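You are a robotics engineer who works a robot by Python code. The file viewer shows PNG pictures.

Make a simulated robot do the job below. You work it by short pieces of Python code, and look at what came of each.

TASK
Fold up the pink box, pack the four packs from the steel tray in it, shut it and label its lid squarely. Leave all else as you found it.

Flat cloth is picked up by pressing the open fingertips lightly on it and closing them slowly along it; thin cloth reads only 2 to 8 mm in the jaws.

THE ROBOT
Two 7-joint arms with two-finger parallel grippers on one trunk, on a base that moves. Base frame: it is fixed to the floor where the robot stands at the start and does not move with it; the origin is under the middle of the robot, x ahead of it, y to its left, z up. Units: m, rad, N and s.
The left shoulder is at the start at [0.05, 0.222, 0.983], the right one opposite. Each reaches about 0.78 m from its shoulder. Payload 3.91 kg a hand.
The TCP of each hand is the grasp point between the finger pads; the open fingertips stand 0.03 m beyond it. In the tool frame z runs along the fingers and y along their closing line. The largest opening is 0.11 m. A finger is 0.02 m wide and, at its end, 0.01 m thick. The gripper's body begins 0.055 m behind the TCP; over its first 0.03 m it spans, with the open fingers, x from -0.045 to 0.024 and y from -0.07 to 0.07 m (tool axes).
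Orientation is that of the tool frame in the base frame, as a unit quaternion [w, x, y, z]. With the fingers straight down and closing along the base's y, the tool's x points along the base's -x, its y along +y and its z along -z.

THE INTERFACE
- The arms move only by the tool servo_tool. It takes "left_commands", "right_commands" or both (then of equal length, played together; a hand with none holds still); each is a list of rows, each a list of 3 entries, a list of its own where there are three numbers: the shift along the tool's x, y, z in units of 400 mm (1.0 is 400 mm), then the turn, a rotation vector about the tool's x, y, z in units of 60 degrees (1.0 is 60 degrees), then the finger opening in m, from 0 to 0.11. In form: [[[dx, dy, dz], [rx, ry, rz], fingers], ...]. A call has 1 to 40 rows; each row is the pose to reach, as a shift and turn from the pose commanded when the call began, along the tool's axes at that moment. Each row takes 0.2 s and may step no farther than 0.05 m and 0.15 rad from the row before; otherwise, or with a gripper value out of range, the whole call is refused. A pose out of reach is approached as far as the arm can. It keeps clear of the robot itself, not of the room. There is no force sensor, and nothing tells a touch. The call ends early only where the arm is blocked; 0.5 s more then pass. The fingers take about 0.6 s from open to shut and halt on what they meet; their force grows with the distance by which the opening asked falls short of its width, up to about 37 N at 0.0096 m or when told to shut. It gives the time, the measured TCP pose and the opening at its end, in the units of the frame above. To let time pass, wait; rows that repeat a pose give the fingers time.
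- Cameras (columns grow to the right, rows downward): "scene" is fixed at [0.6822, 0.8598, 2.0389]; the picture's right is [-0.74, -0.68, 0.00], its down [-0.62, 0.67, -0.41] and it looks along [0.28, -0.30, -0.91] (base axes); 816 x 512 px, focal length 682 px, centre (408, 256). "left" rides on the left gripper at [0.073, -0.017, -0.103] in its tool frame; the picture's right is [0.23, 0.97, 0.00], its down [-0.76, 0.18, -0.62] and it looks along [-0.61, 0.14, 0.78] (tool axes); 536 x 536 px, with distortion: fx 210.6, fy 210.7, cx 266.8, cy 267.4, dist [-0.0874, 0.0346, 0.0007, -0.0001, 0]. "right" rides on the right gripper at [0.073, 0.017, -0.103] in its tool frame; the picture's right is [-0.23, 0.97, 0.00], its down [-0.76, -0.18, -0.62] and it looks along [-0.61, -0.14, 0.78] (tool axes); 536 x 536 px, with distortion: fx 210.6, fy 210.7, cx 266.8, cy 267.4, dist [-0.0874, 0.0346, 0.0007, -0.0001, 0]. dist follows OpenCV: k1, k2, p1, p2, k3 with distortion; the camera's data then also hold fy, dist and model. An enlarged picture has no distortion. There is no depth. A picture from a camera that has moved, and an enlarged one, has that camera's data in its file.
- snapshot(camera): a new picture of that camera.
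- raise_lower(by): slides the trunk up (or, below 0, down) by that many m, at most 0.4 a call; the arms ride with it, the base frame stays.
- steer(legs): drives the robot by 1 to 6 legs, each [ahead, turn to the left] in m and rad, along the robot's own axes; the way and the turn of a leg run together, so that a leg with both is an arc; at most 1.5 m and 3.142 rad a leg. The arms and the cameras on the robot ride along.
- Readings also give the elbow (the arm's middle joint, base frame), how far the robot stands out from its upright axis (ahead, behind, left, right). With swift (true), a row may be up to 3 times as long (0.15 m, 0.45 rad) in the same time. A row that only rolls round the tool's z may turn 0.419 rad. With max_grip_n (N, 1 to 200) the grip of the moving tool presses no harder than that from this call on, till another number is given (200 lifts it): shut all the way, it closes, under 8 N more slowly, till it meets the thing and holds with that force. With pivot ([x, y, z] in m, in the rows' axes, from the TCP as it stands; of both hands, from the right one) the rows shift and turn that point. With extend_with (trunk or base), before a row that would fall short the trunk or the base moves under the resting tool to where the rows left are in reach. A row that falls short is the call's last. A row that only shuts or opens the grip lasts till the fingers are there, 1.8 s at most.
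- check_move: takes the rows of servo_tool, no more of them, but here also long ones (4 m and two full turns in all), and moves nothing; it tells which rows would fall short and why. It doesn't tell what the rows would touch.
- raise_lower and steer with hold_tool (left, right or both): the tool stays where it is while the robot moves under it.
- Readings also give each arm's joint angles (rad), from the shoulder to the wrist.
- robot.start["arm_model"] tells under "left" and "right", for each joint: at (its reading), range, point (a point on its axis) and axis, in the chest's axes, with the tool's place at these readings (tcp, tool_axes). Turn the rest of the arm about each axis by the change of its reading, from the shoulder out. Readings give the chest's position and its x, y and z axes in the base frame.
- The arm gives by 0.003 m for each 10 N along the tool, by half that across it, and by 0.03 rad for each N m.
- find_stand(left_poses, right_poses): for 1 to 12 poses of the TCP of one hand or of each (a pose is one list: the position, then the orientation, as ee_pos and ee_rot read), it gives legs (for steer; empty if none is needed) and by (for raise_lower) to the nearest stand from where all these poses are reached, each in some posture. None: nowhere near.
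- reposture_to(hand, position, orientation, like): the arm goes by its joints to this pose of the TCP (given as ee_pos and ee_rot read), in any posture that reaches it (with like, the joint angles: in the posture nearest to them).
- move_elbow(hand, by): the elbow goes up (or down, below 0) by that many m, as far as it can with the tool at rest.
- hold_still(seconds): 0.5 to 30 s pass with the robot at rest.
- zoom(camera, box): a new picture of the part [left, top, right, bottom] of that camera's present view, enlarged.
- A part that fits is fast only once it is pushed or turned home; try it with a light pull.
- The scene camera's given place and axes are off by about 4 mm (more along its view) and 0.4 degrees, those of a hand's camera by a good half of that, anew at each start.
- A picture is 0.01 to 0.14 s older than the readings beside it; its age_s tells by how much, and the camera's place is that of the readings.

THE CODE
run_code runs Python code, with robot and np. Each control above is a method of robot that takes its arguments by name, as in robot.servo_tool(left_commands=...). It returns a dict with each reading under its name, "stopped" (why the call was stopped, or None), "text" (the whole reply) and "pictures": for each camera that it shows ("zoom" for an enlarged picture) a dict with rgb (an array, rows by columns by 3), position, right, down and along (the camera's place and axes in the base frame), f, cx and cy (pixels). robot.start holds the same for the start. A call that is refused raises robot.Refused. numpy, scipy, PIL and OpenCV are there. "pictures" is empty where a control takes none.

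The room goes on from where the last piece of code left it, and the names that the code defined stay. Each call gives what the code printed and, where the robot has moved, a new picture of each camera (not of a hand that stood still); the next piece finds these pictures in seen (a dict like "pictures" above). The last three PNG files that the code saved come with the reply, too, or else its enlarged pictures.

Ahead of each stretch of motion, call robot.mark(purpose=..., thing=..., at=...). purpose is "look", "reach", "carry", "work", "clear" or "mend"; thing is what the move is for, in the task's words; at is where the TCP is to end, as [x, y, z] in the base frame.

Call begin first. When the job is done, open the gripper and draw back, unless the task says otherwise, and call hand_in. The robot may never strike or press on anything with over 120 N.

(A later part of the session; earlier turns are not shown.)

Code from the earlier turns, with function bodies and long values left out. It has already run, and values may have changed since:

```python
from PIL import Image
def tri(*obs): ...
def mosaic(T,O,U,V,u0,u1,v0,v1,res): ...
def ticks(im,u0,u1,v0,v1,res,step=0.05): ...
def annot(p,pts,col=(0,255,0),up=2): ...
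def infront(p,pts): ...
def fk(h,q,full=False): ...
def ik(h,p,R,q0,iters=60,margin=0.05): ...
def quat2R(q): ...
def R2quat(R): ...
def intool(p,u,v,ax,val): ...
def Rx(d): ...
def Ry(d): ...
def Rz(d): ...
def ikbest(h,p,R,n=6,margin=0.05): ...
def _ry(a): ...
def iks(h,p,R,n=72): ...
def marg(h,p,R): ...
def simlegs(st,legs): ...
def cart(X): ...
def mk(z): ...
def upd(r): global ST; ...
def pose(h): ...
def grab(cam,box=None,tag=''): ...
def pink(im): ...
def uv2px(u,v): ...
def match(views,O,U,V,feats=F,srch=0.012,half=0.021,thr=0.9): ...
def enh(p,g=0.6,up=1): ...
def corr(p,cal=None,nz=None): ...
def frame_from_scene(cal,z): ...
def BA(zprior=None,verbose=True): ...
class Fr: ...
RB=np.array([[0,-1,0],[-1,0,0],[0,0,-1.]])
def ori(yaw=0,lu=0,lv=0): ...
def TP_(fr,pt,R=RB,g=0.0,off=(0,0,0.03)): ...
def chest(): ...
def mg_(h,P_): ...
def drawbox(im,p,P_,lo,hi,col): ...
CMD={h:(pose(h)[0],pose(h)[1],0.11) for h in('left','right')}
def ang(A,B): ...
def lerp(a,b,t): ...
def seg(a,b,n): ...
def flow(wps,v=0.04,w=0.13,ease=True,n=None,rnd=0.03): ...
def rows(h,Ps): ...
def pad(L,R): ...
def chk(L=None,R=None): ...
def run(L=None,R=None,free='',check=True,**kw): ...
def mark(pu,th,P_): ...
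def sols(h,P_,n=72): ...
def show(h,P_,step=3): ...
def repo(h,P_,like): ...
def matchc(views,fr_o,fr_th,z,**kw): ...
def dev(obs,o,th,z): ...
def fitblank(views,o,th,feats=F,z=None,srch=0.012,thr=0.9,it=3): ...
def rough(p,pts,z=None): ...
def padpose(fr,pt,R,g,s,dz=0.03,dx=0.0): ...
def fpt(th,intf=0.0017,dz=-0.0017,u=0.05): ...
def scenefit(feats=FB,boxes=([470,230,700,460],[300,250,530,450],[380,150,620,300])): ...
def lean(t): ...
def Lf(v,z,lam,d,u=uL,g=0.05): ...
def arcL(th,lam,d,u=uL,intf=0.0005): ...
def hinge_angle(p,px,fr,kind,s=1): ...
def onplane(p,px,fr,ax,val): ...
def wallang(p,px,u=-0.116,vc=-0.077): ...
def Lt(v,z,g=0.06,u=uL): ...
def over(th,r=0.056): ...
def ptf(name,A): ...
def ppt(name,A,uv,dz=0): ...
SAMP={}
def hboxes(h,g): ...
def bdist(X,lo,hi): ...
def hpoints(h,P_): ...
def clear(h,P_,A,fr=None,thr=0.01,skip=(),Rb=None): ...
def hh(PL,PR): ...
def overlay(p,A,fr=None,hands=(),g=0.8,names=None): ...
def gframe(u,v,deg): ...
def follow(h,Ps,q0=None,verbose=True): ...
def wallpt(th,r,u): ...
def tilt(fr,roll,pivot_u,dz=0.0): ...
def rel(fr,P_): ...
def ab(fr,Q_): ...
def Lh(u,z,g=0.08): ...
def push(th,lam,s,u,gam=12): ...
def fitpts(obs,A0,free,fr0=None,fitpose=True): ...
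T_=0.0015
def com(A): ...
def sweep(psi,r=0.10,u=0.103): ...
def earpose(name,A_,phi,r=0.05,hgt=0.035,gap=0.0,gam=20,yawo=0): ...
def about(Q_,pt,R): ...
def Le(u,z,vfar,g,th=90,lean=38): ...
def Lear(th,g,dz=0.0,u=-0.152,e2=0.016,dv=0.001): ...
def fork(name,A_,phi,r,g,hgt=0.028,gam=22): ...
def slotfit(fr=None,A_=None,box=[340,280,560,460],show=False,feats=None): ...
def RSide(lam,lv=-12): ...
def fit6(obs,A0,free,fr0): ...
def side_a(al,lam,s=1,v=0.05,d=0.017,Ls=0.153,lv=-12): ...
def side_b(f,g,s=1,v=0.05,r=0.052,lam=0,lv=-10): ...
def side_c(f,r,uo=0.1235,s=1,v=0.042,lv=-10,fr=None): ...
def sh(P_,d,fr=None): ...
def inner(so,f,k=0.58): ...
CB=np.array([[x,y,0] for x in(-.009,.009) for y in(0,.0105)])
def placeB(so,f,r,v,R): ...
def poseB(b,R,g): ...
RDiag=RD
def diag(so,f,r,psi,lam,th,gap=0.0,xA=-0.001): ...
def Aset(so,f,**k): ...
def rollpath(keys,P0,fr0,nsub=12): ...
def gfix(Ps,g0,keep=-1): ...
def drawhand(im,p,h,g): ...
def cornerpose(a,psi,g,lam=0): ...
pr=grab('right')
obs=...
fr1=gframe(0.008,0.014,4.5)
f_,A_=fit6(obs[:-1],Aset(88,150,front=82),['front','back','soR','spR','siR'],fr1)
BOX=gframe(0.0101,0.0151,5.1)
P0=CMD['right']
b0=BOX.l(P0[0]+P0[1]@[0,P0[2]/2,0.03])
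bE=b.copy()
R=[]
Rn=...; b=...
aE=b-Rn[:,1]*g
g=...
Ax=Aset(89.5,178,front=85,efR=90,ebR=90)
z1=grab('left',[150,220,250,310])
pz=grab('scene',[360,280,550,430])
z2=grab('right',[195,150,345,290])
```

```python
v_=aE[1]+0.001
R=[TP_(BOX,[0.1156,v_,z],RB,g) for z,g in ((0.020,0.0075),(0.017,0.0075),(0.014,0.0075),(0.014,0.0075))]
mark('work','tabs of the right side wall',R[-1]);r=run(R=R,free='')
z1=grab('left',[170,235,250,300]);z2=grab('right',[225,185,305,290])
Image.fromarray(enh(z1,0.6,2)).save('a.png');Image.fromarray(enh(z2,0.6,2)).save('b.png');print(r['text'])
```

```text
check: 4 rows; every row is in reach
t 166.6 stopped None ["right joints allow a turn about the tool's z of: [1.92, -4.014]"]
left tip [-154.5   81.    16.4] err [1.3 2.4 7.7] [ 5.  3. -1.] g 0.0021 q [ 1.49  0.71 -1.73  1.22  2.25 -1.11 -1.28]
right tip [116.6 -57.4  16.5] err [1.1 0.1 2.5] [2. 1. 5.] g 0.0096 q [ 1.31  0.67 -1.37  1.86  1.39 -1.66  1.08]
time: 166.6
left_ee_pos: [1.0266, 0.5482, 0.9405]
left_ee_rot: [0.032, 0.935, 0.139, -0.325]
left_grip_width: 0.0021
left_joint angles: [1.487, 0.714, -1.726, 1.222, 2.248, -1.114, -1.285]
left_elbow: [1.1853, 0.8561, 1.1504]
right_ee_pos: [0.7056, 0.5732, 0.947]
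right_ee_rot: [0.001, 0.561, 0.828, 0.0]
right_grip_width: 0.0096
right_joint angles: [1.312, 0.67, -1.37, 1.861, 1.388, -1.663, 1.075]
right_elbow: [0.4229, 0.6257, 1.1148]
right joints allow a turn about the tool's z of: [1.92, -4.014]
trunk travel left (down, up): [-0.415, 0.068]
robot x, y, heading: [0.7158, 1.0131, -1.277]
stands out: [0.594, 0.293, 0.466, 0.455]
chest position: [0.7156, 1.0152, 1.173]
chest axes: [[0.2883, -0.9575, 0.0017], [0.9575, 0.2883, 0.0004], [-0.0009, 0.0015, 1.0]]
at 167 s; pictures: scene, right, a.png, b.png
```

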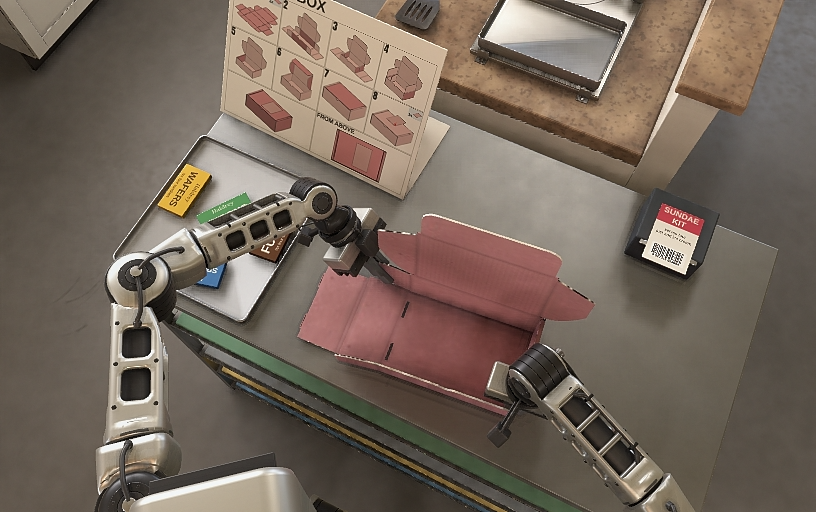

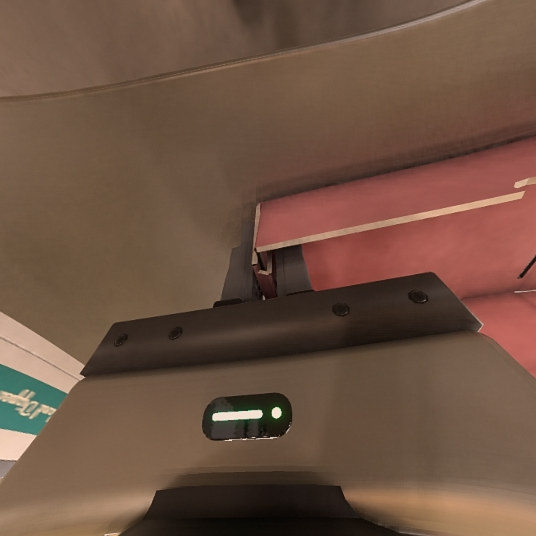

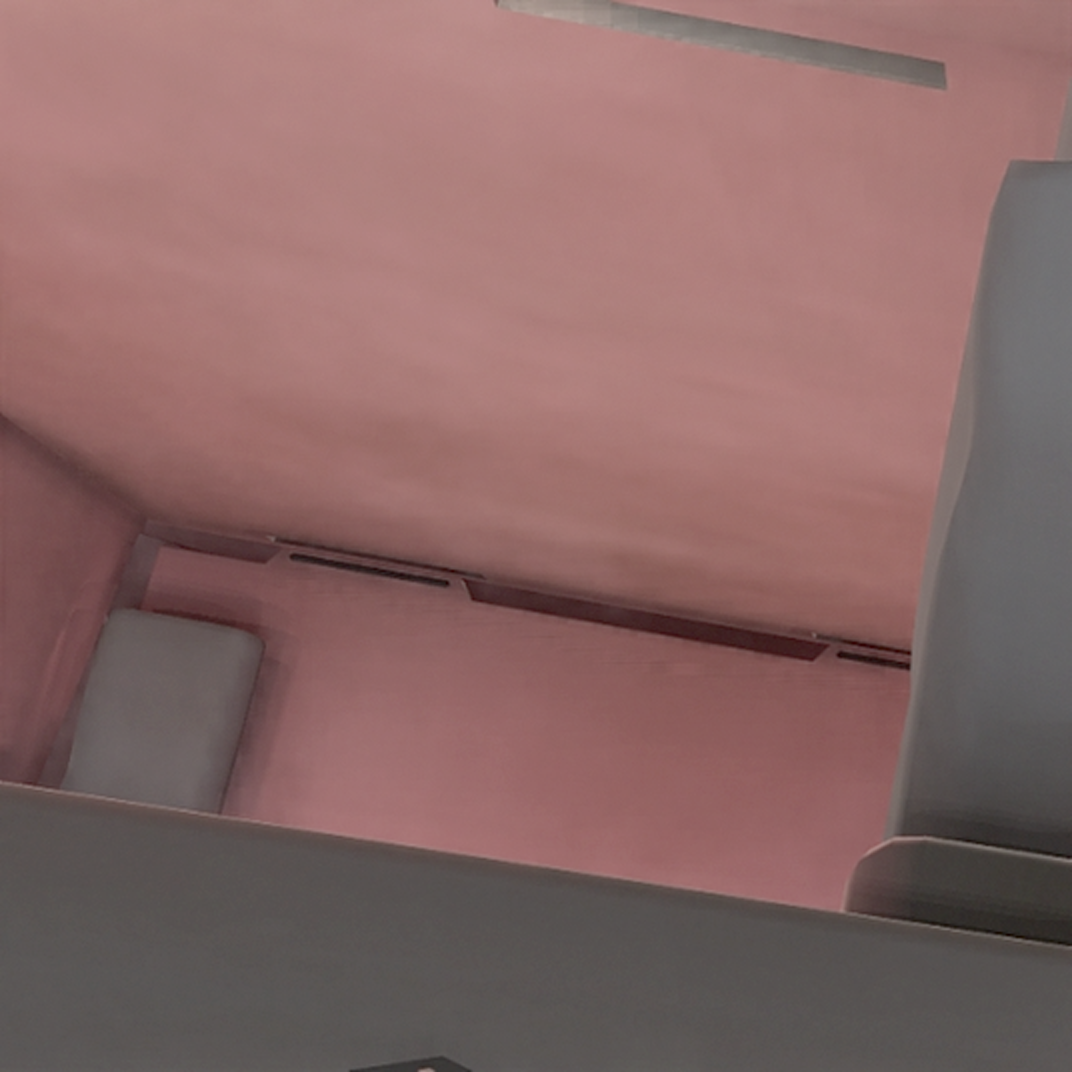

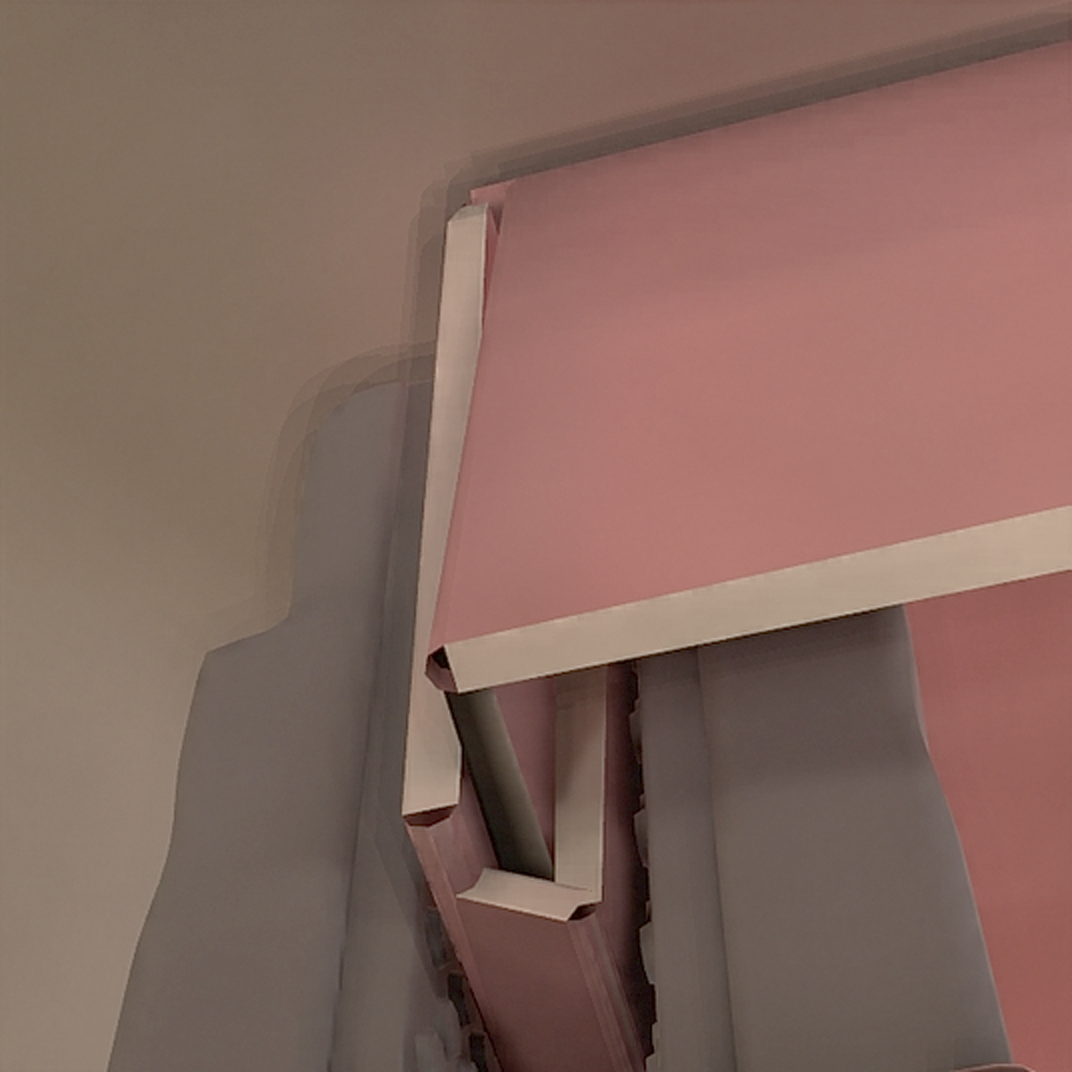

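```python
pz=grab('scene',[310,280,500,410]);pl=grab('left');zl=grab('left',[60,150,310,330]);pr=grab('right')
Ax=Aset(90,180,front=84.5,back=88.6,efR=90,ebR=90,ebL=-7);Ax.update(spR=62,siR=118);A=Ax
Image.fromarray(overlay(pz,A)).save('a.png');Image.fromarray(overlay(zl,A,g=0.6)).resize((1072,1072)).save('b.png');Image.fromarray(overlay(pr,A)).resize((1072,1072)).save('c.png')
```

```text
at 167 s; pictures: a.png, b.png, c.png
```

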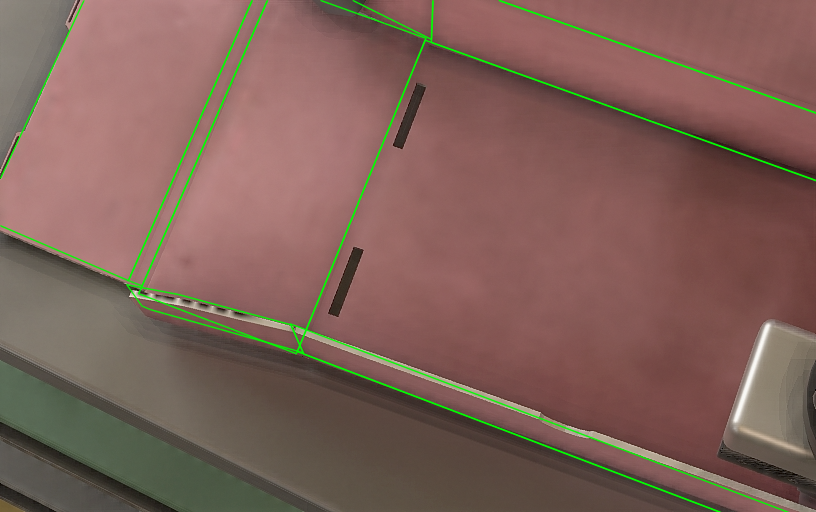

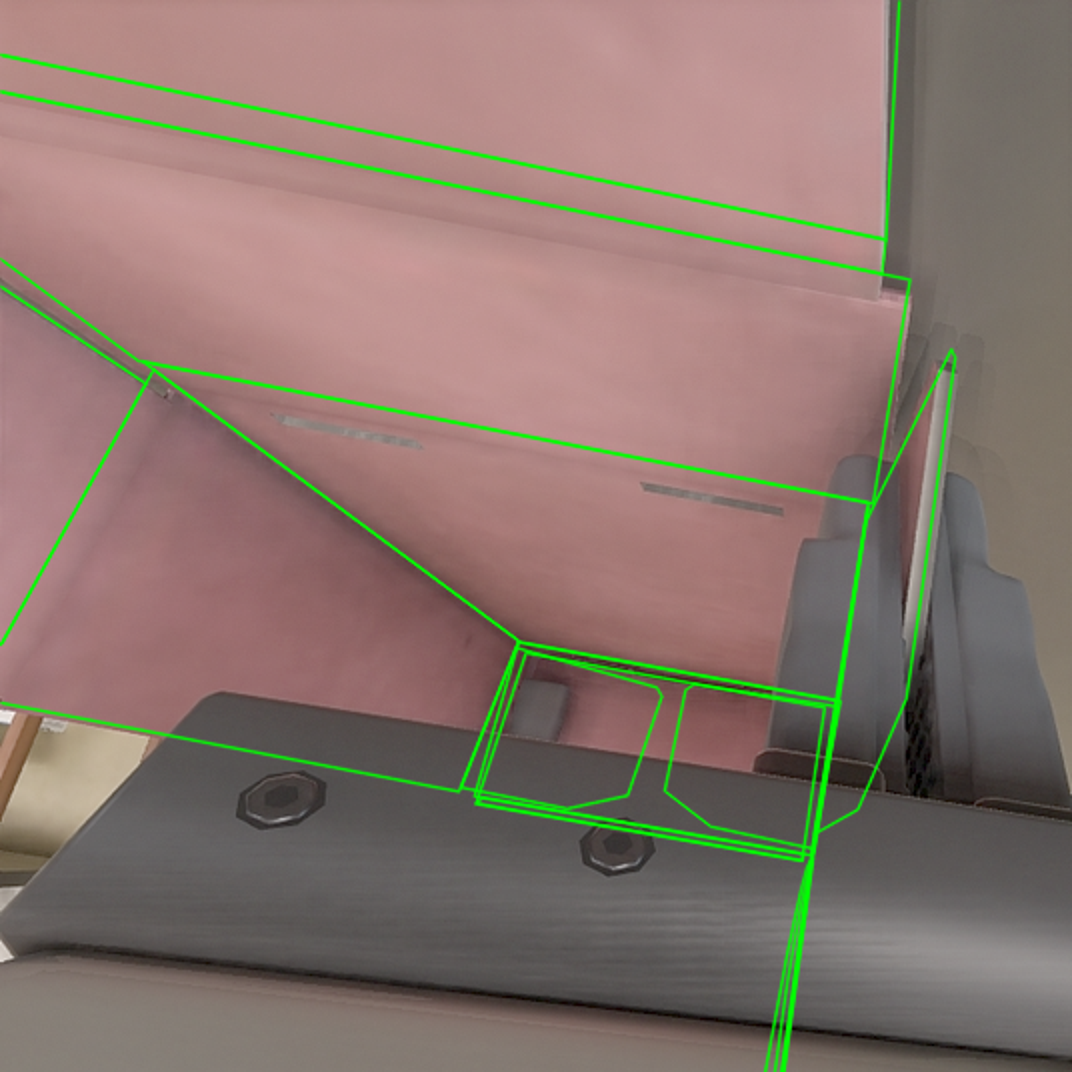

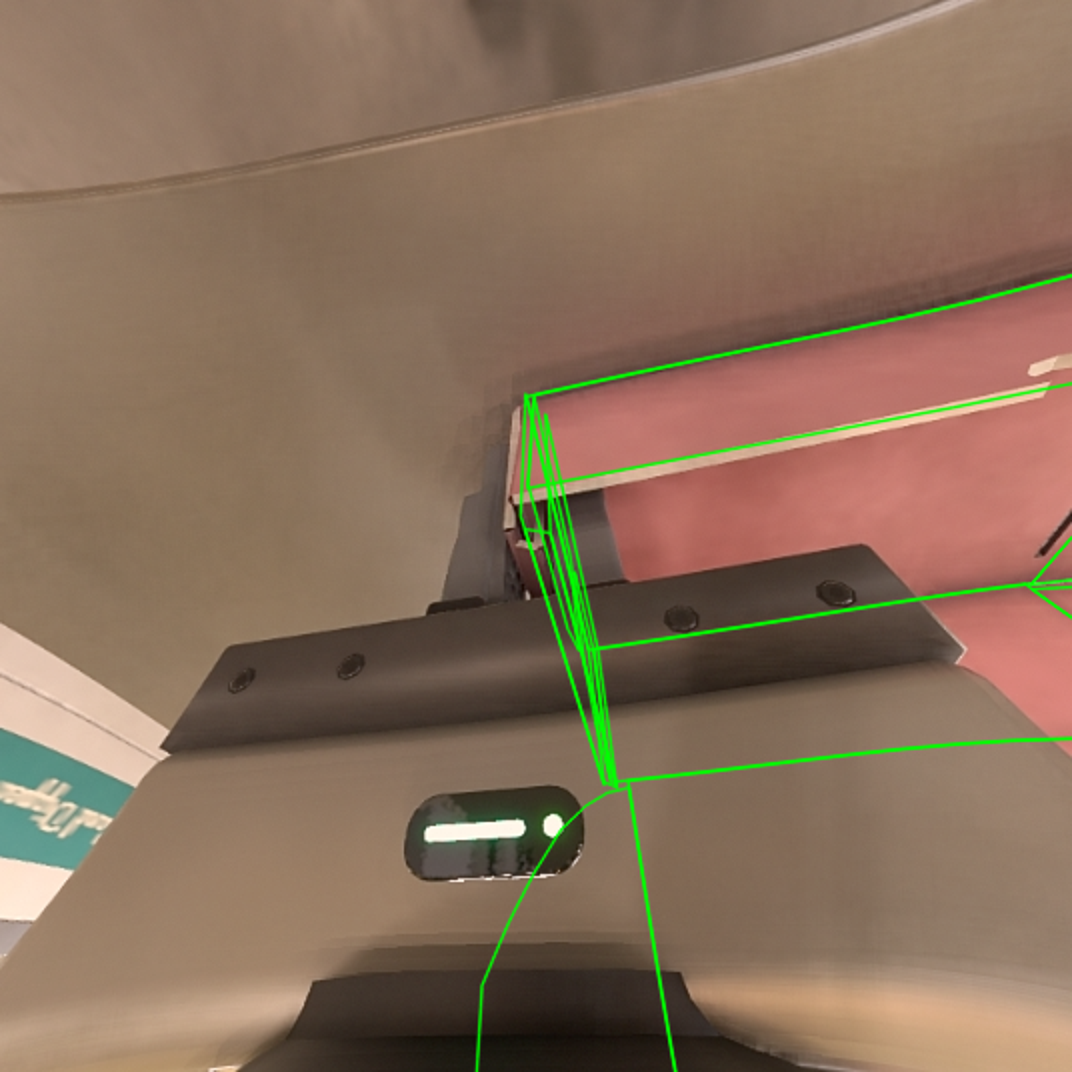

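```python
BOX=Fr(BOX.w([0.001,0,0]),BOX.th)
def fdist(h,P_,name,Ax,parts,fr=None):
    fr=fr or BOX;X=(fr.w(ppt(name,Ax,SAMP[name]))-P_[0])@P_[1];B=hboxes(h,P_[2]);return min(bdist(X,*B[k]).min() for k in parts)-0.0015
def earpush(name,Ax,phi,R,g,side,r=0.042,hgt=0.032,gap=0.0,h='left'):
    s=1 if name[-1]=='R' else -1;f=1 if name[1]=='b' else -1;Ax=dict(Ax);Ax[name]=phi
    c=ppt(name,Ax,(s*(0.116+r),f*(0.077+hgt)));n=ppt(name,Ax,(s*(0.116+r),f*(0.077+hgt)),-1)-c;sg='+' if side>0 else '-'
    mk=lambda d:TP_(BOX,c+n*d,R,g,off=(0,side*(g/2+0.005),0.024))
    d=0.04
    for i in range(40):
        e=fdist(h,mk(d),name,Ax,['tip'+sg,'fin'+sg])-gap
        if e<0.0002:break
        d-=e*0.9
    return mk(d),Ax
EB=[]
for phi in (0,18,36,54,72,90,108,126,144,158,164):
    lv=np.interp(phi,[0,70,144],[0,-2,-14]);P_,Ax=earpush('ebL',A,phi,ori(-90,-38,lv),0.05,1,hgt=np.interp(phi,[0,54],[0.026,0.034]));EB.append(P_)
    print(phi,BOX.l(P_[0]+P_[1]@[0,0.03,0.03]).round(3),clear('left',P_,Ax,thr=0.012),round(mg_('left',P_),2))
A2=dict(A,ebL=88);EF=[]
for phi in (-5,15,35,55,75,95,115,135,152,164):
    P_,Ax=earpush('efL',A2,phi,ori(-90,-38,0),0.05,-1,hgt=np.interp(phi,[0,135],[0.036,0.046]),gap=0.006 if phi<0 else 0);EF.append(P_)
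    print(phi,BOX.l(P_[0]+P_[1]@[0,-0.03,0.03]).round(3),clear('left',P_,Ax,thr=0.012),round(mg_('left',P_),2))
```

```text
0 [-0.154  0.085  0.022] ['ebL/tip+:0', 'ebL/fin+:0', 'dfL/motor:10'] 0.91
18 [-0.155  0.072  0.025] ['ebL/tip+:0', 'ebL/fin+:2'] 0.91
36 [-0.152  0.061  0.028] ['ebL/tip+:0', 'ebL/fin+:6'] 0.88
54 [-0.148  0.052  0.031] ['ebL/tip+:0'] 0.82
72 [-0.138  0.042  0.031] ['ebL/tip+:0'] 0.76
90 [-0.125  0.036  0.031] ['ebL/tip+:0'] 0.69
108 [-0.112  0.035  0.031] ['ebL/tip+:0'] 0.64
126 [-0.097  0.038  0.031] ['ebL/tip+:0', 'ebL/fin+:11'] 0.62
144 [-0.085  0.045  0.031] ['base/tip-:11', 'ebL/tip+:0', 'ebL/fin+:9'] 0.61
158 [-0.078  0.053  0.031] ['base/tip-:11', 'ebL/tip+:0', 'ebL/fin+:7'] 0.65
164 [-0.075  0.058  0.031] ['base/tip-:10', 'ebL/tip+:0', 'ebL/fin+:5'] 0.67
-5 [-0.153 -0.101  0.03 ] ['efL/tip-:8', 'efL/fin-:6'] 0.44
15 [-0.155 -0.079  0.033] ['efL/tip-:0', 'efL/fin-:3'] 0.53
35 [-0.152 -0.064  0.036] ['efL/tip-:0', 'efL/fin-:6'] 0.59
55 [-0.147 -0.054  0.039] ['efL/tip-:0', 'efL/fin-:11'] 0.63
75 [-0.133 -0.043  0.041] ['efL/tip-:0', 'efL/fin-:11', 'ebL/tip+:5'] 0.68
95 [-0.12  -0.038  0.043] ['efL/tip-:0', 'ebL/tip+:-3', 'ebL/fin+:9'] 0.7
115 [-0.106 -0.038  0.045] ['efL/tip-:0', 'efL/fin-:12', 'ebL/tip+:-6', 'ebL/fin+:-2'] 0.71
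135 [-0.091 -0.043  0.046] ['efL/tip-:0', 'efL/fin-:7', 'ebL/tip+:2', 'ebL/fin+:-4'] 0.69
152 [-0.081 -0.052  0.045] ['efL/tip-:0', 'efL/fin-:3', 'ebL/fin+:5'] 0.66
164 [-0.074 -0.061  0.044] ['front/fin-:8', 'efL/tip-:0', 'efL/fin-:0'] 0.62
at 167 s; pictures: none, as the robot has not moved
```

```python
p_,R_=pose('left');L0=(p_,R_,0.002)
R=[(CMD['right'][0],CMD['right'][1],0.0)]
EB=[earpush('ebL',A,phi,ori(-90,-38,np.interp(phi,[0,70,144],[0,-2,-14])),0.05,1,hgt=np.interp(phi,[0,54],[0.026,0.034]))[0] for phi in (0,20,42,64,86,108,128,146,160)]
a=lerp(L0,EB[0],0.4)
L=[(L0[0],L0[1],0.002),(a[0],a[1],0.03),EB[0]]+EB[1:]
mark('work','left ears of the pink box',L[-1]);r=run(L,R,free='')
pz=grab('scene',[310,260,500,410]);zl=grab('left',[130,130,400,330])
Ax=dict(A,ebL=160);Image.fromarray(overlay(pz,Ax)).save('a.png');Image.fromarray(overlay(zl,Ax,g=0.6)).resize((1072,1072)).save('b.png')
```

```text
check: 11 rows; every row is in reach
t 169.2 stopped None ["left joints allow a turn about the tool's z of: [2.618, -3.316]", "right joints allow a turn about the tool's z of: [1.92, -4.014]"]
left tip [-71.5  25.7  27.4] err [0.8 0.3 2.1] [ 1. -1.  1.] g 0.0494 q [ 1.62  0.77 -1.92  1.85  1.54 -0.56 -0.33]
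right tip [115.3 -57.1  16. ] err [0.6 0.3 2. ] [ 1. -2.  1.] g 0.0084 q [ 1.3   0.67 -1.38  1.86  1.37 -1.65  1.08]
at 169 s; pictures: scene, left, a.png, b.png
```

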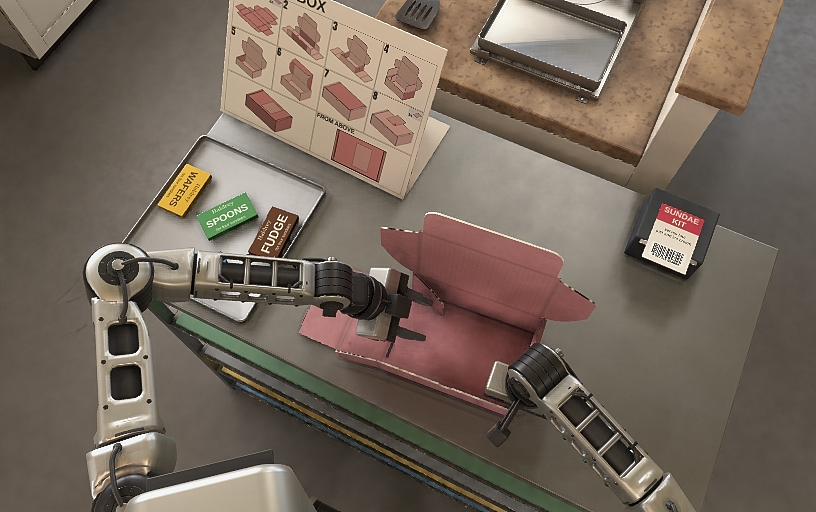

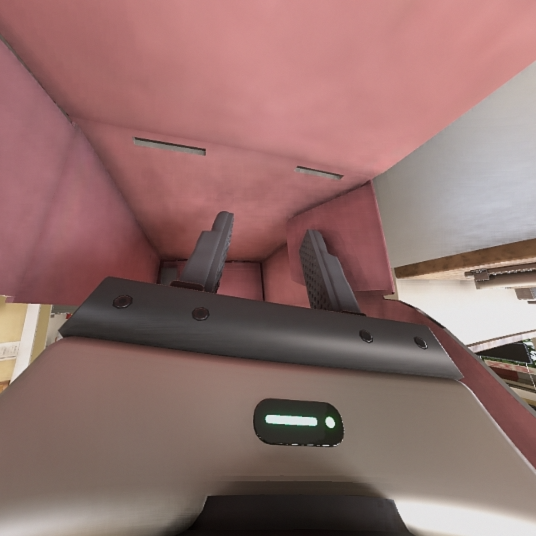

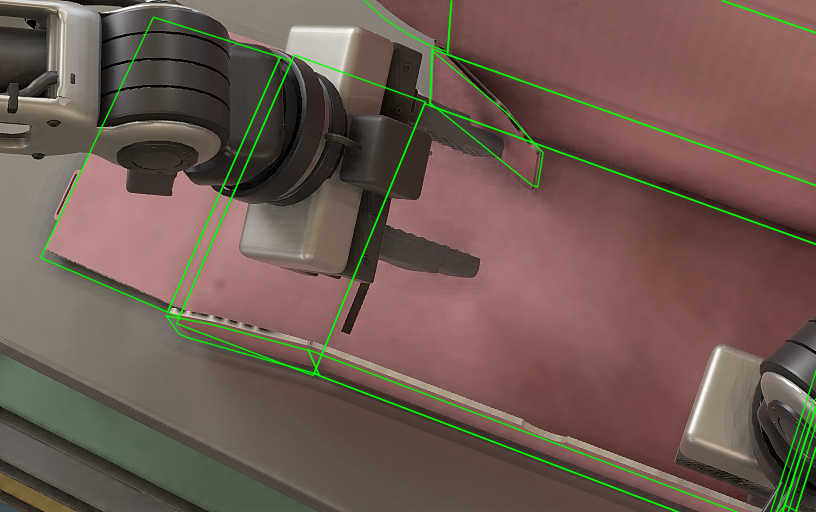

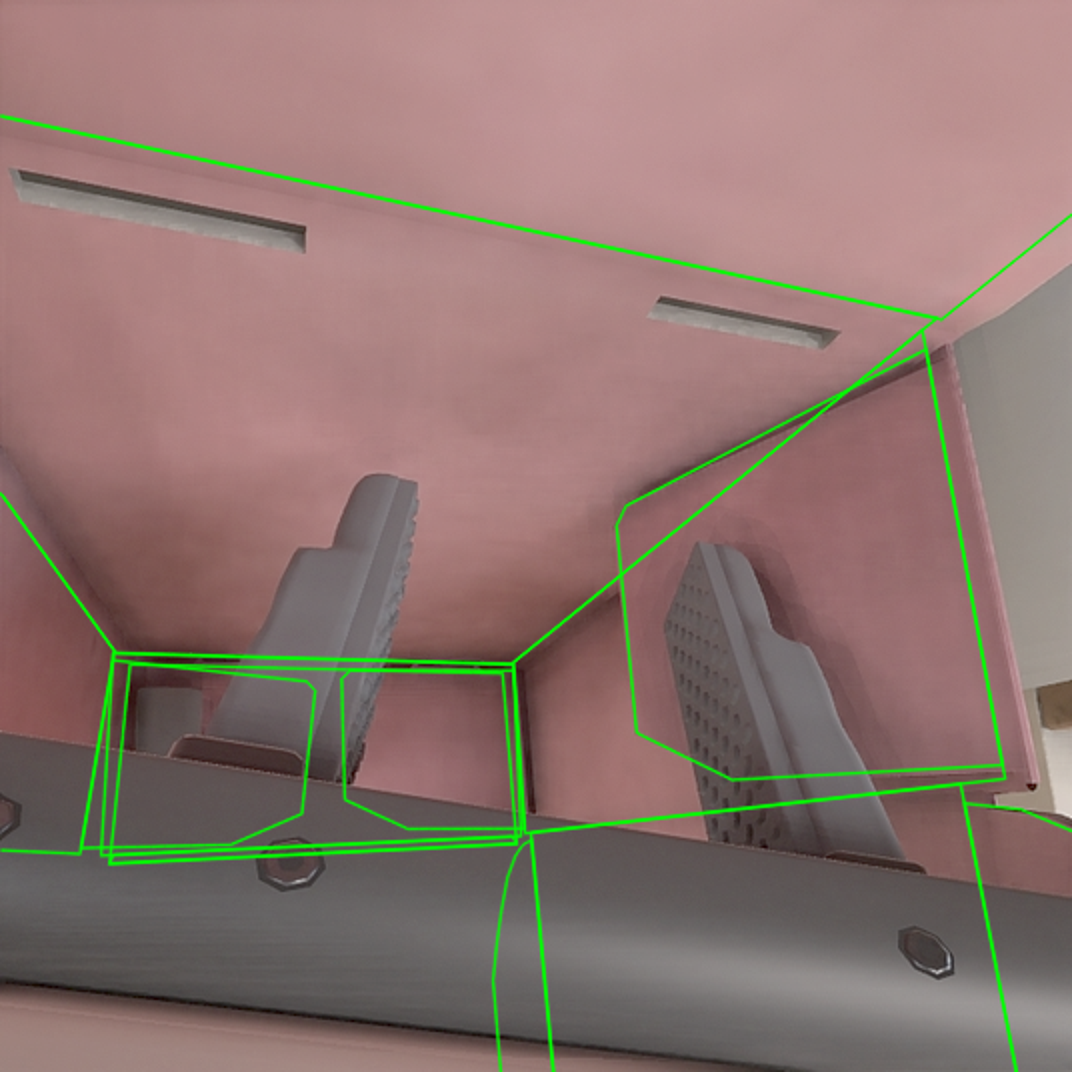

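```python
ALLF=['tip+','tip-','fin+','fin-']
def earpush0(name,Ax,phi,R,r=0.046,hgt=0.04,gap=0.0,h='left'):
    s=1 if name[-1]=='R' else -1;f=1 if name[1]=='b' else -1;Ax=dict(Ax);Ax[name]=phi
    c=ppt(name,Ax,(s*(0.116+r),f*(0.077+hgt)));n=ppt(name,Ax,(s*(0.116+r),f*(0.077+hgt)),-1)-c
    mk=lambda d:TP_(BOX,c+n*d,R,0.0,off=(0,0,0.024));d=0.045
    for i in range(40):
        e=fdist(h,mk(d),name,Ax,ALLF)-gap
        if e<0.0002:break
        d-=e*0.9
    return mk(d),Ax
A2=dict(A,ebL=88);EF=[]
for phi in (-5,16,38,60,82,104,126,146,160):
    P_,Ax=earpush0('efL',A2,phi,ori(-90,-38,np.interp(phi,[0,120],[-8,0])),hgt=np.interp(phi,[0,135],[0.044,0.048]),gap=0.006 if phi<0 else 0);EF.append(P_)
    print(phi,BOX.l(P_[0]+P_[1]@[0,0,0.03]).round(3),clear('left',P_,Ax,thr=0.012),round(mg_('left',P_),2))
w1=TP_(BOX,[-0.112,0.012,0.088],ori(-90,-38,-12),0.03);w2=TP_(BOX,[-0.165,-0.06,0.100],ori(-90,-38,-10),0.0);w3=TP_(BOX,[-0.185,-0.112,0.085],ori(-90,-38,-8),0.0)
L=flow([CMD['left'],w1,w2,w3,EF[0]],v=0.04,rnd=0.016)
for P_ in L: print(BOX.l(P_[0]+P_[1]@[0,0,0.03]).round(3),round(P_[2],3),clear('left',P_,dict(A2,ebL=100),thr=0.012))
chk(L+EF[1:])
```

```text
-5 [-0.156 -0.109  0.037] ['efL/fin+:6'] 0.18
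16 [-0.161 -0.082  0.04 ] ['efL/tip+:0', 'efL/fin+:1', 'efL/tip-:10'] 0.29
38 [-0.157 -0.064  0.043] ['efL/tip+:0', 'efL/fin+:5', 'efL/tip-:6'] 0.38
60 [-0.149 -0.049  0.045] ['efL/tip+:0', 'efL/fin+:12', 'efL/tip-:4'] 0.46
82 [-0.132 -0.038  0.047] ['efL/tip+:0', 'efL/tip-:1'] 0.53
104 [-0.115 -0.034  0.048] ['efL/tip+:1', 'efL/tip-:0'] 0.57
126 [-0.096 -0.037  0.048] ['efL/tip+:4', 'efL/tip-:0', 'efL/fin-:7'] 0.58
146 [-0.082 -0.044  0.048] ['efL/tip+:7', 'efL/tip-:0', 'efL/fin-:4'] 0.56
160 [-0.074 -0.053  0.047] ['front/fin-:12', 'efL/tip+:9', 'efL/tip-:0', 'efL/fin-:1'] 0.53
[-0.082  0.022  0.041] 0.045 ['ebL/tip+:-1', 'ebL/fin+:-8', 'ebL/tip-:11', 'ebL/fin-:11']
[-0.102  0.015  0.073] 0.035 ['ebL/tip+:1', 'ebL/tip-:10']
[-0.125 -0.006  0.091] 0.022 []
[-0.148 -0.037  0.096] 0.01 []
[-0.168 -0.07   0.097] 0.0 []
[-0.181 -0.104  0.086] 0.0 []
[-0.166 -0.11   0.054] 0.0 ['efL/tip+:11']
[-0.156 -0.109  0.037] 0.0 ['efL/fin+:6']
check: 16 rows; every row is in reach
at 169 s; pictures: scene
```

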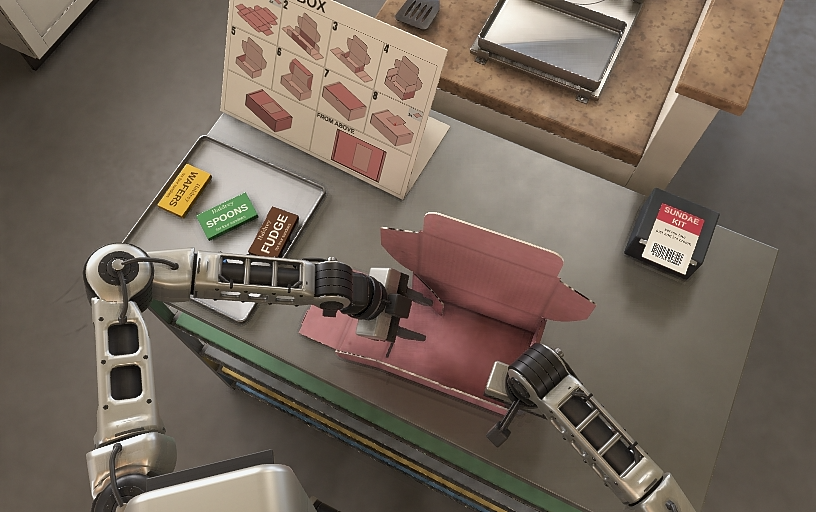

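```python
L=[(p,Rm,g) for (p,Rm,_),g in zip(L,[0.05,0.05,0.035,0.015,0,0,0,0])]
mark('work','left ears of the pink box',EF[-1]);r=run(L+EF[1:],free='')
pz=grab('scene',[310,260,500,410]);pl=grab('left')
Ax=dict(A,ebL=88,efL=160);Image.fromarray(overlay(pz,Ax)).save('a.png');Image.fromarray(overlay(pl,Ax,g=0.6)).resize((1072,1072)).save('b.png')
```

```text
check: 16 rows; every row is in reach
t 172.8 stopped None ["left joints allow a turn about the tool's z of: [2.443, -4.189]"]
left tip [-73.7 -50.4  46.6] err [ 0.1  2.4 -0.2] [ 5. -2.  6.] g 0.0001 q [ 1.65  0.84 -1.89  1.98  1.84 -0.7  -0.53]
right tip [115.1 -55.4  16.9] err [0.5 2.1 2.9] [ 1. -2.  2.] g 0.0084 q [ 1.29  0.67 -1.38  1.86  1.36 -1.64  1.07]
at 173 s; pictures: scene, left, a.png, b.png
```

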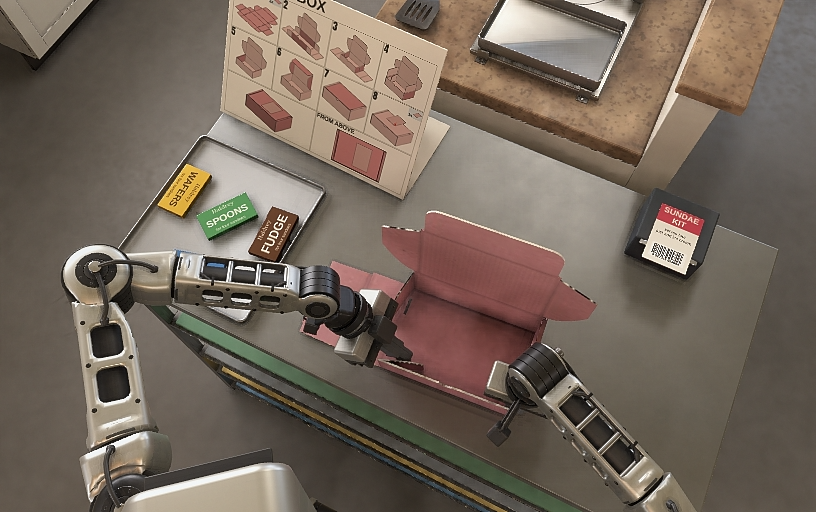

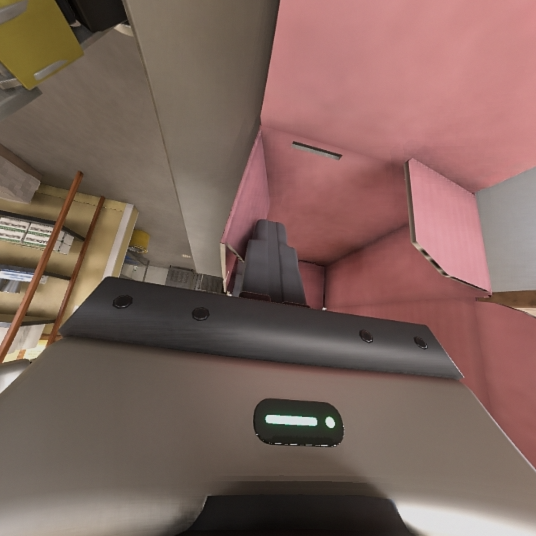

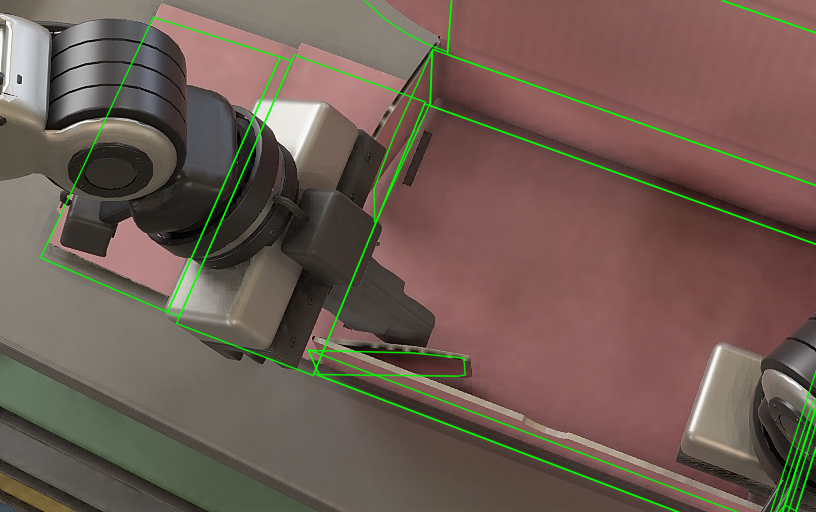

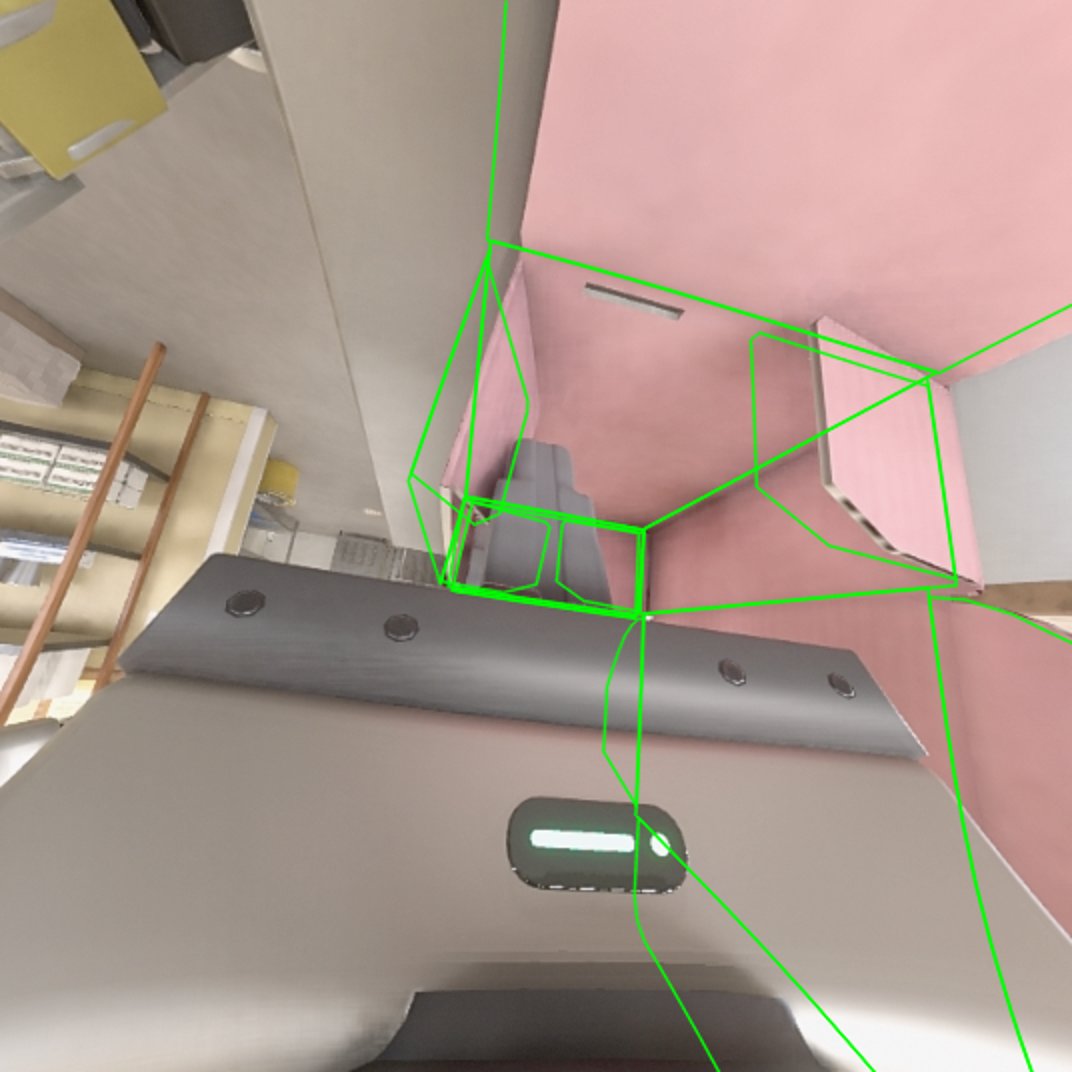

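```python
BOX=Fr(BOX.w([0.0,0.003,0]),BOX.th-np.radians(0.7));A.update(ebL=77,efL=77,back=88,front=85.5)
PRr=pose('right')+(0.0084,)
for yaw in(-90,-60,-30,0):
  for lu in(-30,-42,-54):
    best=None
    for v in(0.0,0.015,0.03,0.045):
      for lv in(-20,-10,0):
        P_=TP_(BOX,[0.113,v,0.078],ori(yaw,lu,lv),0.0)
        c=min([bdist((BOX.w(ppt(k,A,SAMP[k]))-P_[0])@P_[1],*b).min() for k in('lid','dfR','back','front','tuck','base') for b in hboxes('left',0).values()])*1000
        s=min(c,hh(P_,PRr))
        if best is None or s>best[0]:best=(s,v,lv,c,P_)
    print(yaw,lu,np.round(best[:4],3),round(mg_('left',best[4]),2))
```

```text
-90 -30 [-9.     0.03   0.    -2.064] 0.48
-90 -42 [ -1.467   0.045 -10.     -1.467] 0.63
-90 -54 [ 1.     0.     0.    25.723] 0.74
-60 -30 [-6.    0.03  0.   -4.31] 0.48
-60 -42 [ -1.549   0.045 -10.     -1.549] 0.63
-60 -54 [1.    0.015 0.    6.982] 0.72
-30 -30 [-6.     0.03   0.     1.857] 0.48
-30 -42 [-2.     0.03   0.     0.274] 0.61
-30 -54 [  4.082   0.045 -10.      4.082] 0.72
0 -30 [-5.0000e+00  1.5000e-02  0.0000e+00  2.3948e+01] 0.51
0 -42 [7.961 0.03  0.    7.961] 0.61
0 -54 [  8.323   0.045 -10.      8.323] 0.72
at 173 s; pictures: none, as the robot has not moved
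```

```python
XS=np.concatenate([BOX.w(ppt(k,A,SAMP[k])) for k in('lid','dfR','back','front','tuck','base','efL','ebL')])
res_=[]
for yaw in(-90,-45,-20,0,20):
  for lu in(-42,-50,-58,-66):
    best=None
    for v in(0.015,0.025,0.035,0.045,0.055):
      for lv in(-20,-10,-5,0,5):
        P_=TP_(BOX,[0.113,v,0.078],ori(yaw,lu,lv),0.0);X=(XS-P_[0])@P_[1]
        c=min(bdist(X,*b).min() for b in hboxes('left',0).values())*1000-1.5
        if best is not None and c<best[0]:continue
        s=min(c,hh(P_,PRr))
        if best is None or s>best[0]:best=(s,v,lv,c,P_)
    print(yaw,lu,np.round(best[:4],3).tolist(),round(mg_('left',best[4]),2))
```

```text
-90 -42 [0.461, 0.025, 0.0, 0.461] 0.61
-90 -50 [-0.027, 0.025, 0.0, -0.027] 0.68
-90 -58 [6.0, 0.015, 0.0, 8.998] 0.74
-90 -66 [10.0, 0.015, -5.0, 15.895] 0.8
-45 -42 [-1.928, 0.045, -10.0, -1.928] 0.63
-45 -50 [-0.699, 0.025, 0.0, -0.699] 0.68
-45 -58 [2.0, 0.015, 0.0, 7.697] 0.74
-45 -66 [6.701, 0.015, 0.0, 6.701] 0.76
-20 -42 [1.0, 0.045, -10.0, 3.553] 0.63
-20 -50 [3.0, 0.035, -5.0, 4.208] 0.69
-20 -58 [7.0, 0.055, -20.0, 9.715] 0.75
-20 -66 [11.0, 0.035, -10.0, 11.338] 0.79
0 -42 [11.461, 0.025, 0.0, 11.461] 0.61
0 -50 [10.812, 0.025, 0.0, 10.812] 0.68
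0 -58 [13.0, 0.035, -10.0, 16.539] 0.76
0 -66 [18.0, 0.015, 0.0, 19.114] 0.76
20 -42 [0.795, 0.015, 5.0, 0.795] 0.6
20 -50 [15.0, 0.015, 0.0, 16.606] 0.69
20 -58 [17.0, 0.015, -5.0, 24.174] 0.77
20 -66 [21.0, 0.025, -10.0, 21.767] 0.81
at 173 s; pictures: none, as the robot has not moved
```

```python
uc=BOX.l(PRr[0])[0];print('wall centre',uc)
RPs=ori(10,-52,0)
def lowtip(pt,R,fr=None):
    """closed fingers; the lowest (rounded) tip corner at pt"""
    C=np.array([[x,y,0.0288] for x in(-.008,.008) for y in(-.0093,.0093)]);z=(C@R.T)[:,2];w=np.exp(-(z-z.min())/0.001);j=w@C/w.sum()
    return TP_(fr or BOX,pt,R,0.0,off=j)
S0=lowtip([uc-0.002,0.018,0.089],RPs)
w1=TP_(BOX,[-0.072,-0.040,0.092],ori(-78,-38,0),0.0);w2=TP_(BOX,[0.0,-0.005,0.112],ori(-35,-45,0),0.0);w3=lowtip([0.085,0.016,0.104],ori(4,-52,0))
L=flow([CMD['left'],w1,w2,w3,S0],v=0.04,w=0.14,rnd=0.02)
for P_ in L: print(BOX.l(P_[0]+P_[1]@[0,0,0.03]).round(3),clear('left',P_,A,thr=0.014),hh(P_,PRr))
chk(L)
```

```text
wall centre 0.11576919339159004
[-0.073 -0.051  0.062] ['front/fin-:13'] 128
[-0.07  -0.04   0.089] [] 121
[-0.059 -0.034  0.096] [] 108
[-0.046 -0.028  0.099] [] 95
[-0.033 -0.021  0.103] [] 82
[-0.02  -0.015  0.106] [] 71
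[-0.008 -0.009  0.11 ] [] 61
[ 0.007 -0.004  0.112] [] 51
[ 0.025 -0.     0.112] [] 35
[0.043 0.003 0.111] [] 25
[0.061 0.007 0.111] [] 24
[0.079 0.011 0.111] [] 14
[0.104 0.013 0.105] [] 12
[0.121 0.013 0.096] ['soR/tip+:12', 'spR/tip+:7', 'siR/tip+:7'] 11
check: 14 rows; every row is in reach
at 173 s; pictures: scene
```

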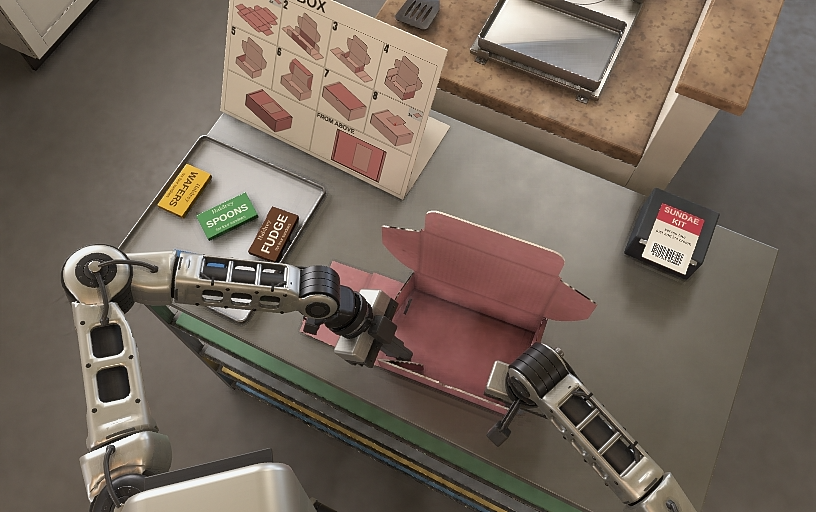

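```python
S0=lowtip([uc-0.002,0.022,0.088],RPs);w3=lowtip([0.085,0.019,0.102],ori(4,-52,0))
L=flow([CMD['left'],w1,w2,w3,S0],v=0.04,w=0.14,rnd=0.02)
mark('reach','top of the right side wall',L[-1]);r=run(L,free='l')
pz=grab('scene',[380,270,570,420]);zl=grab('left',[190,130,370,310])
Image.fromarray(overlay(pz,A)).save('a.png');Image.fromarray(drawhand(overlay(zl,A,g=0.6,names=['soR','spR','siR','base']),zl,'left',0)).resize((1072,1072)).save('b.png')
```

```text
check: 14 rows; every row is in reach
t 176.0 stopped None ["left joints allow a turn about the tool's z of: [4.189, -2.269]"]
left tip [120.8  18.2  95.5] err [-0.2  1.   0.2] [-7. -1. -0.] g 0.0001 q [ 1.67  0.25 -1.9   1.39  2.39 -0.52  0.9 ]
right tip [115.8 -57.   16.8] err [0.4 2.1 2.8] [ 1. -2.  1.] g 0.0084 q [ 1.29  0.67 -1.38  1.85  1.36 -1.64  1.08]
at 176 s; pictures: scene, left, a.png, b.png
```

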